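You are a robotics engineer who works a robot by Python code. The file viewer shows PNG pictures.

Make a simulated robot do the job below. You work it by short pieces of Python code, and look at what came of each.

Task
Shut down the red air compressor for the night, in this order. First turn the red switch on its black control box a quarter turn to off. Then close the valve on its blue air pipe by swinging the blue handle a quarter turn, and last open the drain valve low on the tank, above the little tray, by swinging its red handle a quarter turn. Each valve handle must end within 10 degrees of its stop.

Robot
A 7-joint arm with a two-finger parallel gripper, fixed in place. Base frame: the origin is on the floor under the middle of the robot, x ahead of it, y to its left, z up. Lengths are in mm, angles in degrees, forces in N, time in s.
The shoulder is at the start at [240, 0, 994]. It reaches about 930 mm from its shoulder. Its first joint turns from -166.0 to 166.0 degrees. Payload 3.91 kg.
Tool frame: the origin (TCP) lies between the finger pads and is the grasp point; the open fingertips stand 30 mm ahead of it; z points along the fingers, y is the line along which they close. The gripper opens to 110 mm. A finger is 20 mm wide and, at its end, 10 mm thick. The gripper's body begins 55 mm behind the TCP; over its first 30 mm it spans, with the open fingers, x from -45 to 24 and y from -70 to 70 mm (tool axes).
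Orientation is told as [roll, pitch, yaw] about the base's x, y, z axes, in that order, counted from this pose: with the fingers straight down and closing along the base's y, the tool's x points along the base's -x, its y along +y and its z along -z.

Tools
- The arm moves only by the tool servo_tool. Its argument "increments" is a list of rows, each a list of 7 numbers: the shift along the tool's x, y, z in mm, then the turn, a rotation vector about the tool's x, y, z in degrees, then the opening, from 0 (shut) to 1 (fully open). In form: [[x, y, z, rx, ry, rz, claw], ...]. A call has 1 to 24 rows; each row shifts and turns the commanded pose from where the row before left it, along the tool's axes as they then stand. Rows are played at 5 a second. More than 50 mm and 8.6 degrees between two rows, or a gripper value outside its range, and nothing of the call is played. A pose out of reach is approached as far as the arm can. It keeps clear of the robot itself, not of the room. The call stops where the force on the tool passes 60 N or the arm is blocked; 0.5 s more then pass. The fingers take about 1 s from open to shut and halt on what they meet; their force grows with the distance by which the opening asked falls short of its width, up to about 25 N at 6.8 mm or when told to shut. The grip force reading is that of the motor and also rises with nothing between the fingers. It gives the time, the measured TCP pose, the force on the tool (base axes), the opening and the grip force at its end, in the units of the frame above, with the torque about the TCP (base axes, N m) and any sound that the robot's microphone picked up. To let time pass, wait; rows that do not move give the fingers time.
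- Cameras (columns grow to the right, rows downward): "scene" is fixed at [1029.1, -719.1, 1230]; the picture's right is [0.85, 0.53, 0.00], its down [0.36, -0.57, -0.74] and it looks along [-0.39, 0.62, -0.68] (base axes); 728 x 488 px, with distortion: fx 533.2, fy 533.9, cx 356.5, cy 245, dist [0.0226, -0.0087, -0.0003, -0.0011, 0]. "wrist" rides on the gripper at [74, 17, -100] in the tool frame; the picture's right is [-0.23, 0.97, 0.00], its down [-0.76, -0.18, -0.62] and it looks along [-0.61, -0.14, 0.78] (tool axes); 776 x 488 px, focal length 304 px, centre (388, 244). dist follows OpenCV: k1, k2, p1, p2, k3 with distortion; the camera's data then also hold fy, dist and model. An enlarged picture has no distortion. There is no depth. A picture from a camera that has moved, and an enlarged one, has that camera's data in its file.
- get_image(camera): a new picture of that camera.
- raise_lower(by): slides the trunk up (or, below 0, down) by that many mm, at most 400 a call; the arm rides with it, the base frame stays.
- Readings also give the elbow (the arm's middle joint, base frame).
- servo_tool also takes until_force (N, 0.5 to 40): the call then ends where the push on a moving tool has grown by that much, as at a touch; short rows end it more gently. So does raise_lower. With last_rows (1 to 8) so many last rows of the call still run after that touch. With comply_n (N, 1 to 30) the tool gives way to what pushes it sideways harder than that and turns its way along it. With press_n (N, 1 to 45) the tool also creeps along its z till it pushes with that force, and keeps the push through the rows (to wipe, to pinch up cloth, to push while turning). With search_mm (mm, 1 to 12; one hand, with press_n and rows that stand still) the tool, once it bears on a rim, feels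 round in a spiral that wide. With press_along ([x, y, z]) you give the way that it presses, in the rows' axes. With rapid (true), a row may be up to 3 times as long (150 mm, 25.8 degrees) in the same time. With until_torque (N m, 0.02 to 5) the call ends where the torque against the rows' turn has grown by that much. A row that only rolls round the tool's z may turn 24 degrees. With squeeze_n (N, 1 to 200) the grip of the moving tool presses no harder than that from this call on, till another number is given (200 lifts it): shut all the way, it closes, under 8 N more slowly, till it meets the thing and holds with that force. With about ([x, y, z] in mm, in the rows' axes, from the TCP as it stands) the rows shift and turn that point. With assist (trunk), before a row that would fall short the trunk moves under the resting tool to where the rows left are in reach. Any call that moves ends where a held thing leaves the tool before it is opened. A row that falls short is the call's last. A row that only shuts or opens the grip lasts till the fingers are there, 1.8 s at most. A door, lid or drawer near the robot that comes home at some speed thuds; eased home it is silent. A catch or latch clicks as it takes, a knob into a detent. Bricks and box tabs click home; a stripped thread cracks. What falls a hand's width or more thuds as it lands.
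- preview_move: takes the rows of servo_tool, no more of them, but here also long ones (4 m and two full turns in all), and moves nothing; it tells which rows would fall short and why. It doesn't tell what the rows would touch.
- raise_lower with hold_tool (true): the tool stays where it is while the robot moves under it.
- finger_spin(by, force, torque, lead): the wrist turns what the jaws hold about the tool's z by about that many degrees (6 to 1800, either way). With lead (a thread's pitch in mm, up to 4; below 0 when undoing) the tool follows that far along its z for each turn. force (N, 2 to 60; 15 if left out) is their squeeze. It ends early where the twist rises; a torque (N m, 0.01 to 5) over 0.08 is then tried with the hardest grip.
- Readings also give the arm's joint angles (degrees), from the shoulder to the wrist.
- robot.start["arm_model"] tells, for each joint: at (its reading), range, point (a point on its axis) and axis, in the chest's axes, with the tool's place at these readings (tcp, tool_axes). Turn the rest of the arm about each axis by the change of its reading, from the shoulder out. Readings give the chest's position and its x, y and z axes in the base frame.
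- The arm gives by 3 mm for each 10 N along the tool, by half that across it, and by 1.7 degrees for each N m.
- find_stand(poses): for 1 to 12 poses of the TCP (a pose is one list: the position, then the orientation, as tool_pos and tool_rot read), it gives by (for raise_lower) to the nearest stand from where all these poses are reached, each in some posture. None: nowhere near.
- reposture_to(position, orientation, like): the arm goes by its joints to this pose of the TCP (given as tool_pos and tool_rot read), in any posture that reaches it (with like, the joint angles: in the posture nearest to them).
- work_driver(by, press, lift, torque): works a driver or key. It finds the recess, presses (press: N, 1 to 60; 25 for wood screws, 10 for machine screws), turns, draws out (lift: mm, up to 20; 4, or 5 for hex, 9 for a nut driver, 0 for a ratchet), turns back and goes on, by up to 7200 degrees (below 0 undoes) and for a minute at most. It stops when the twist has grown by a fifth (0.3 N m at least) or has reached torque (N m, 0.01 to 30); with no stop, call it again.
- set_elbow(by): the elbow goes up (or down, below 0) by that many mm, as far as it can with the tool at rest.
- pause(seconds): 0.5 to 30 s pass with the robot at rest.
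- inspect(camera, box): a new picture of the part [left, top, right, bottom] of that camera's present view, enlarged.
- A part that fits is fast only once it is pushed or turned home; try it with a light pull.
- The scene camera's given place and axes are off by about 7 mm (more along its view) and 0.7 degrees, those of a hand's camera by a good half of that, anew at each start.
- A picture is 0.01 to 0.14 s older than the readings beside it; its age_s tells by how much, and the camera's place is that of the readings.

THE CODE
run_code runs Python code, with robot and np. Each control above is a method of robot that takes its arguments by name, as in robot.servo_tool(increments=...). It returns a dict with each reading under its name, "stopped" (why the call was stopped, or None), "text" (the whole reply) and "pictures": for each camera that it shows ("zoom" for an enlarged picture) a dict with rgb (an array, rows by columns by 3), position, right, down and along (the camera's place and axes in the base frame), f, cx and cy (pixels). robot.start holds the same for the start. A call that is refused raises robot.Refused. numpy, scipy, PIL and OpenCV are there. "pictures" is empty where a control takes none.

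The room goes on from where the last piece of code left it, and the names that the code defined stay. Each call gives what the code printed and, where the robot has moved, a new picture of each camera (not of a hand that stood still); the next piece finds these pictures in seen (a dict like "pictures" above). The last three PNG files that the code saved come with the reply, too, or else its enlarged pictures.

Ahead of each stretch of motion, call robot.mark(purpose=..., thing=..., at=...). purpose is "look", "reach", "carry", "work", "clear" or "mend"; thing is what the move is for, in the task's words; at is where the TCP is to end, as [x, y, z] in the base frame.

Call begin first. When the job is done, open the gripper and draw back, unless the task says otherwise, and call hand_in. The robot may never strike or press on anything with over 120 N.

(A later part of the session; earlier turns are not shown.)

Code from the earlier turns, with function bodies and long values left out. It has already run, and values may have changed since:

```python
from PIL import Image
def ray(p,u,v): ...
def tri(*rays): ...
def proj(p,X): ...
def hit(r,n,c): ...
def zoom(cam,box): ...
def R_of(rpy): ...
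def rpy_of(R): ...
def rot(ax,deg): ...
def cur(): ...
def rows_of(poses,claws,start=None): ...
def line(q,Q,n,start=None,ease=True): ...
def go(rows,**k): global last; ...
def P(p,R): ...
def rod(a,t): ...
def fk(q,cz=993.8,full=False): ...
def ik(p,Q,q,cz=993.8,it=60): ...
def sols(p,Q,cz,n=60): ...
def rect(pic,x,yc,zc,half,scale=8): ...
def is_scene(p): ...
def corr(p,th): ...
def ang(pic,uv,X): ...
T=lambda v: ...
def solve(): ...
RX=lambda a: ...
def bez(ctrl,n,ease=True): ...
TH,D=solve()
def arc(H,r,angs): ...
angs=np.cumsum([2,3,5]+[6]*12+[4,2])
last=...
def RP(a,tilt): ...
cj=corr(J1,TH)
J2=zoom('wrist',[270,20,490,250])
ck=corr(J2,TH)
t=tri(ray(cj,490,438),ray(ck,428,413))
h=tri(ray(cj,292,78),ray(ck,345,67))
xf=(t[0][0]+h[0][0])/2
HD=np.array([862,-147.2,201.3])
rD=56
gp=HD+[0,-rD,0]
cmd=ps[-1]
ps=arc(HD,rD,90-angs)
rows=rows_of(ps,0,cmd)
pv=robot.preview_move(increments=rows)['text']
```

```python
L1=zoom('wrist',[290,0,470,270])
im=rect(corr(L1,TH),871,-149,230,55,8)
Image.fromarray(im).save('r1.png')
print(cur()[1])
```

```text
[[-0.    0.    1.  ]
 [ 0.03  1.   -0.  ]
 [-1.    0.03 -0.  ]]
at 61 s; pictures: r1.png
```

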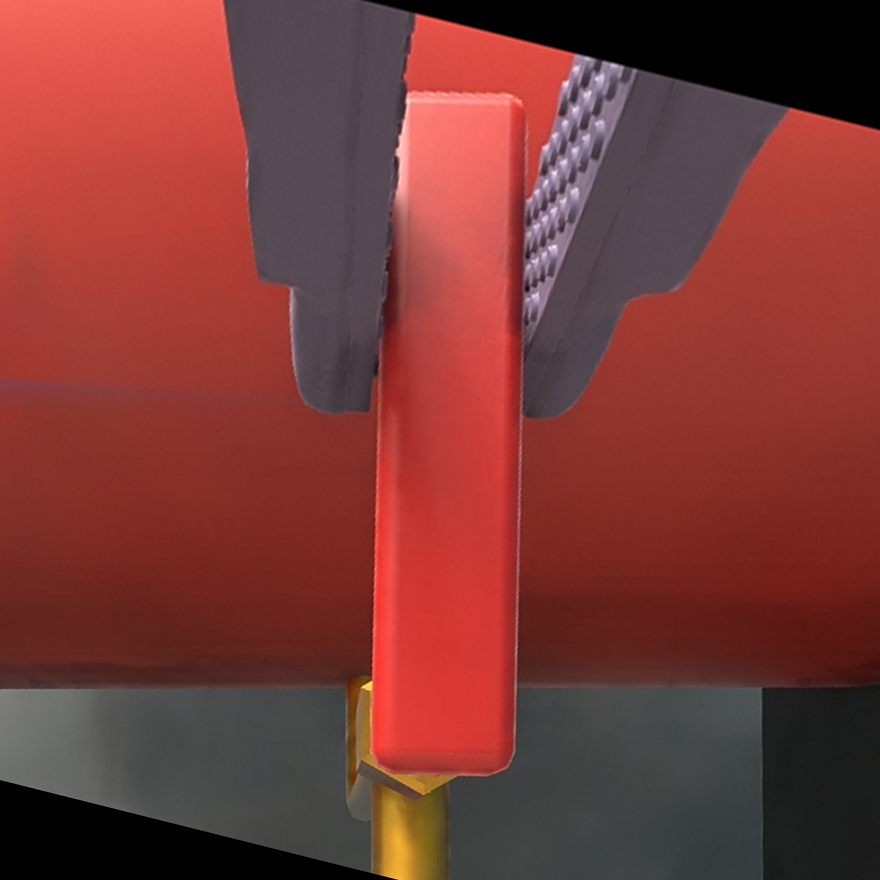

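```python
cmd=cur();p0=cmd[0]
PP,a=bez([p0,p0+[-60,0,0],p0+[-90,0,10],p0+[-130,0,70]],8)
ps=[cmd]+[(p,cmd[1]) for p in PP]
rows=rows_of(ps,[0.45]*4+[0.6,0.8,1,1,1])
pv=robot.preview_move(increments=rows)['text'];print(pv)
if pv.startswith('every'):
    robot.mark(purpose='clear',thing='red handle of the drain valve',at=PP[-1].tolist())
    go(rows)
    M0=robot.get_image(camera='wrist')['pictures']['wrist']
    Image.fromarray(rect(corr(M0,TH),871,-200,450,300,1.5)).save('r1.png')
    M1=zoom('scene',[370,190,600,488]);Image.fromarray(M1['rgb']).save('m1.png')
```

```text
every row is in reach
time: 64.1
tool_pos: [733.8, -151.7, 324.6]
tool_rot: [80.6, -88.3, -80.8]
force: [0.0, -0.3, 0.0]
moment: [0.03, 0.01, 0.0]
opening: 110.1
grip_force: 0.1
joint angles: [-38.4, 70.1, 126.4, 118.4, 35.5, -92.6, -107.6]
elbow: [516.0, 182.1, 463.9]
joints allow a turn about the tool's z of: [310.0, -10.0]
trunk travel left (down, up): [-122.0, 561.0]
chest position: [139.1, -0.4, 606.1]
chest axes: [[1.0, 0.0, 0.0], [0.0, 1.0, 0.0], [0.0, 0.0, 1.0]]
at 64 s; pictures: scene, wrist, r1.png, m1.png
```

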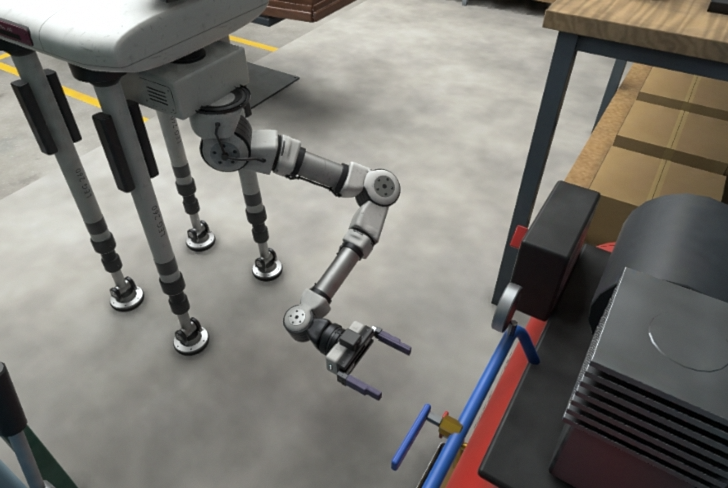

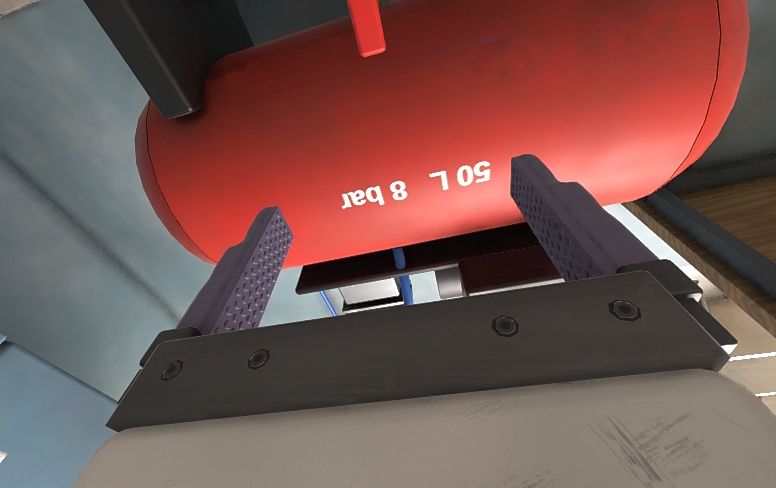

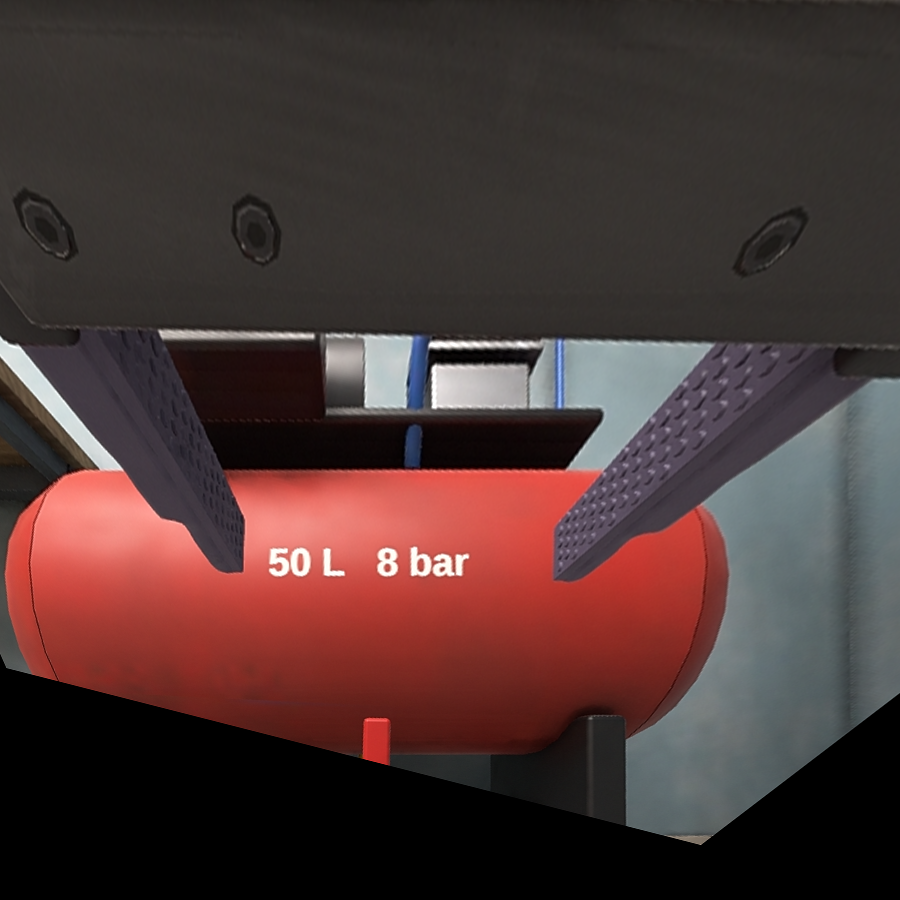

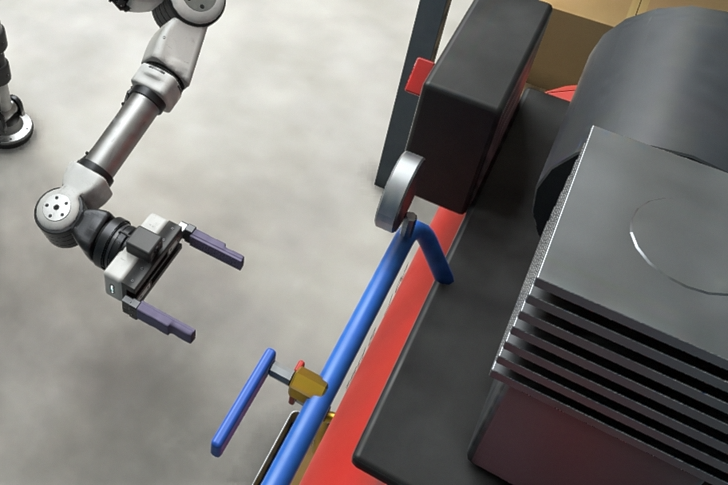

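Request:
hand_in()

```text
Handed in.
```

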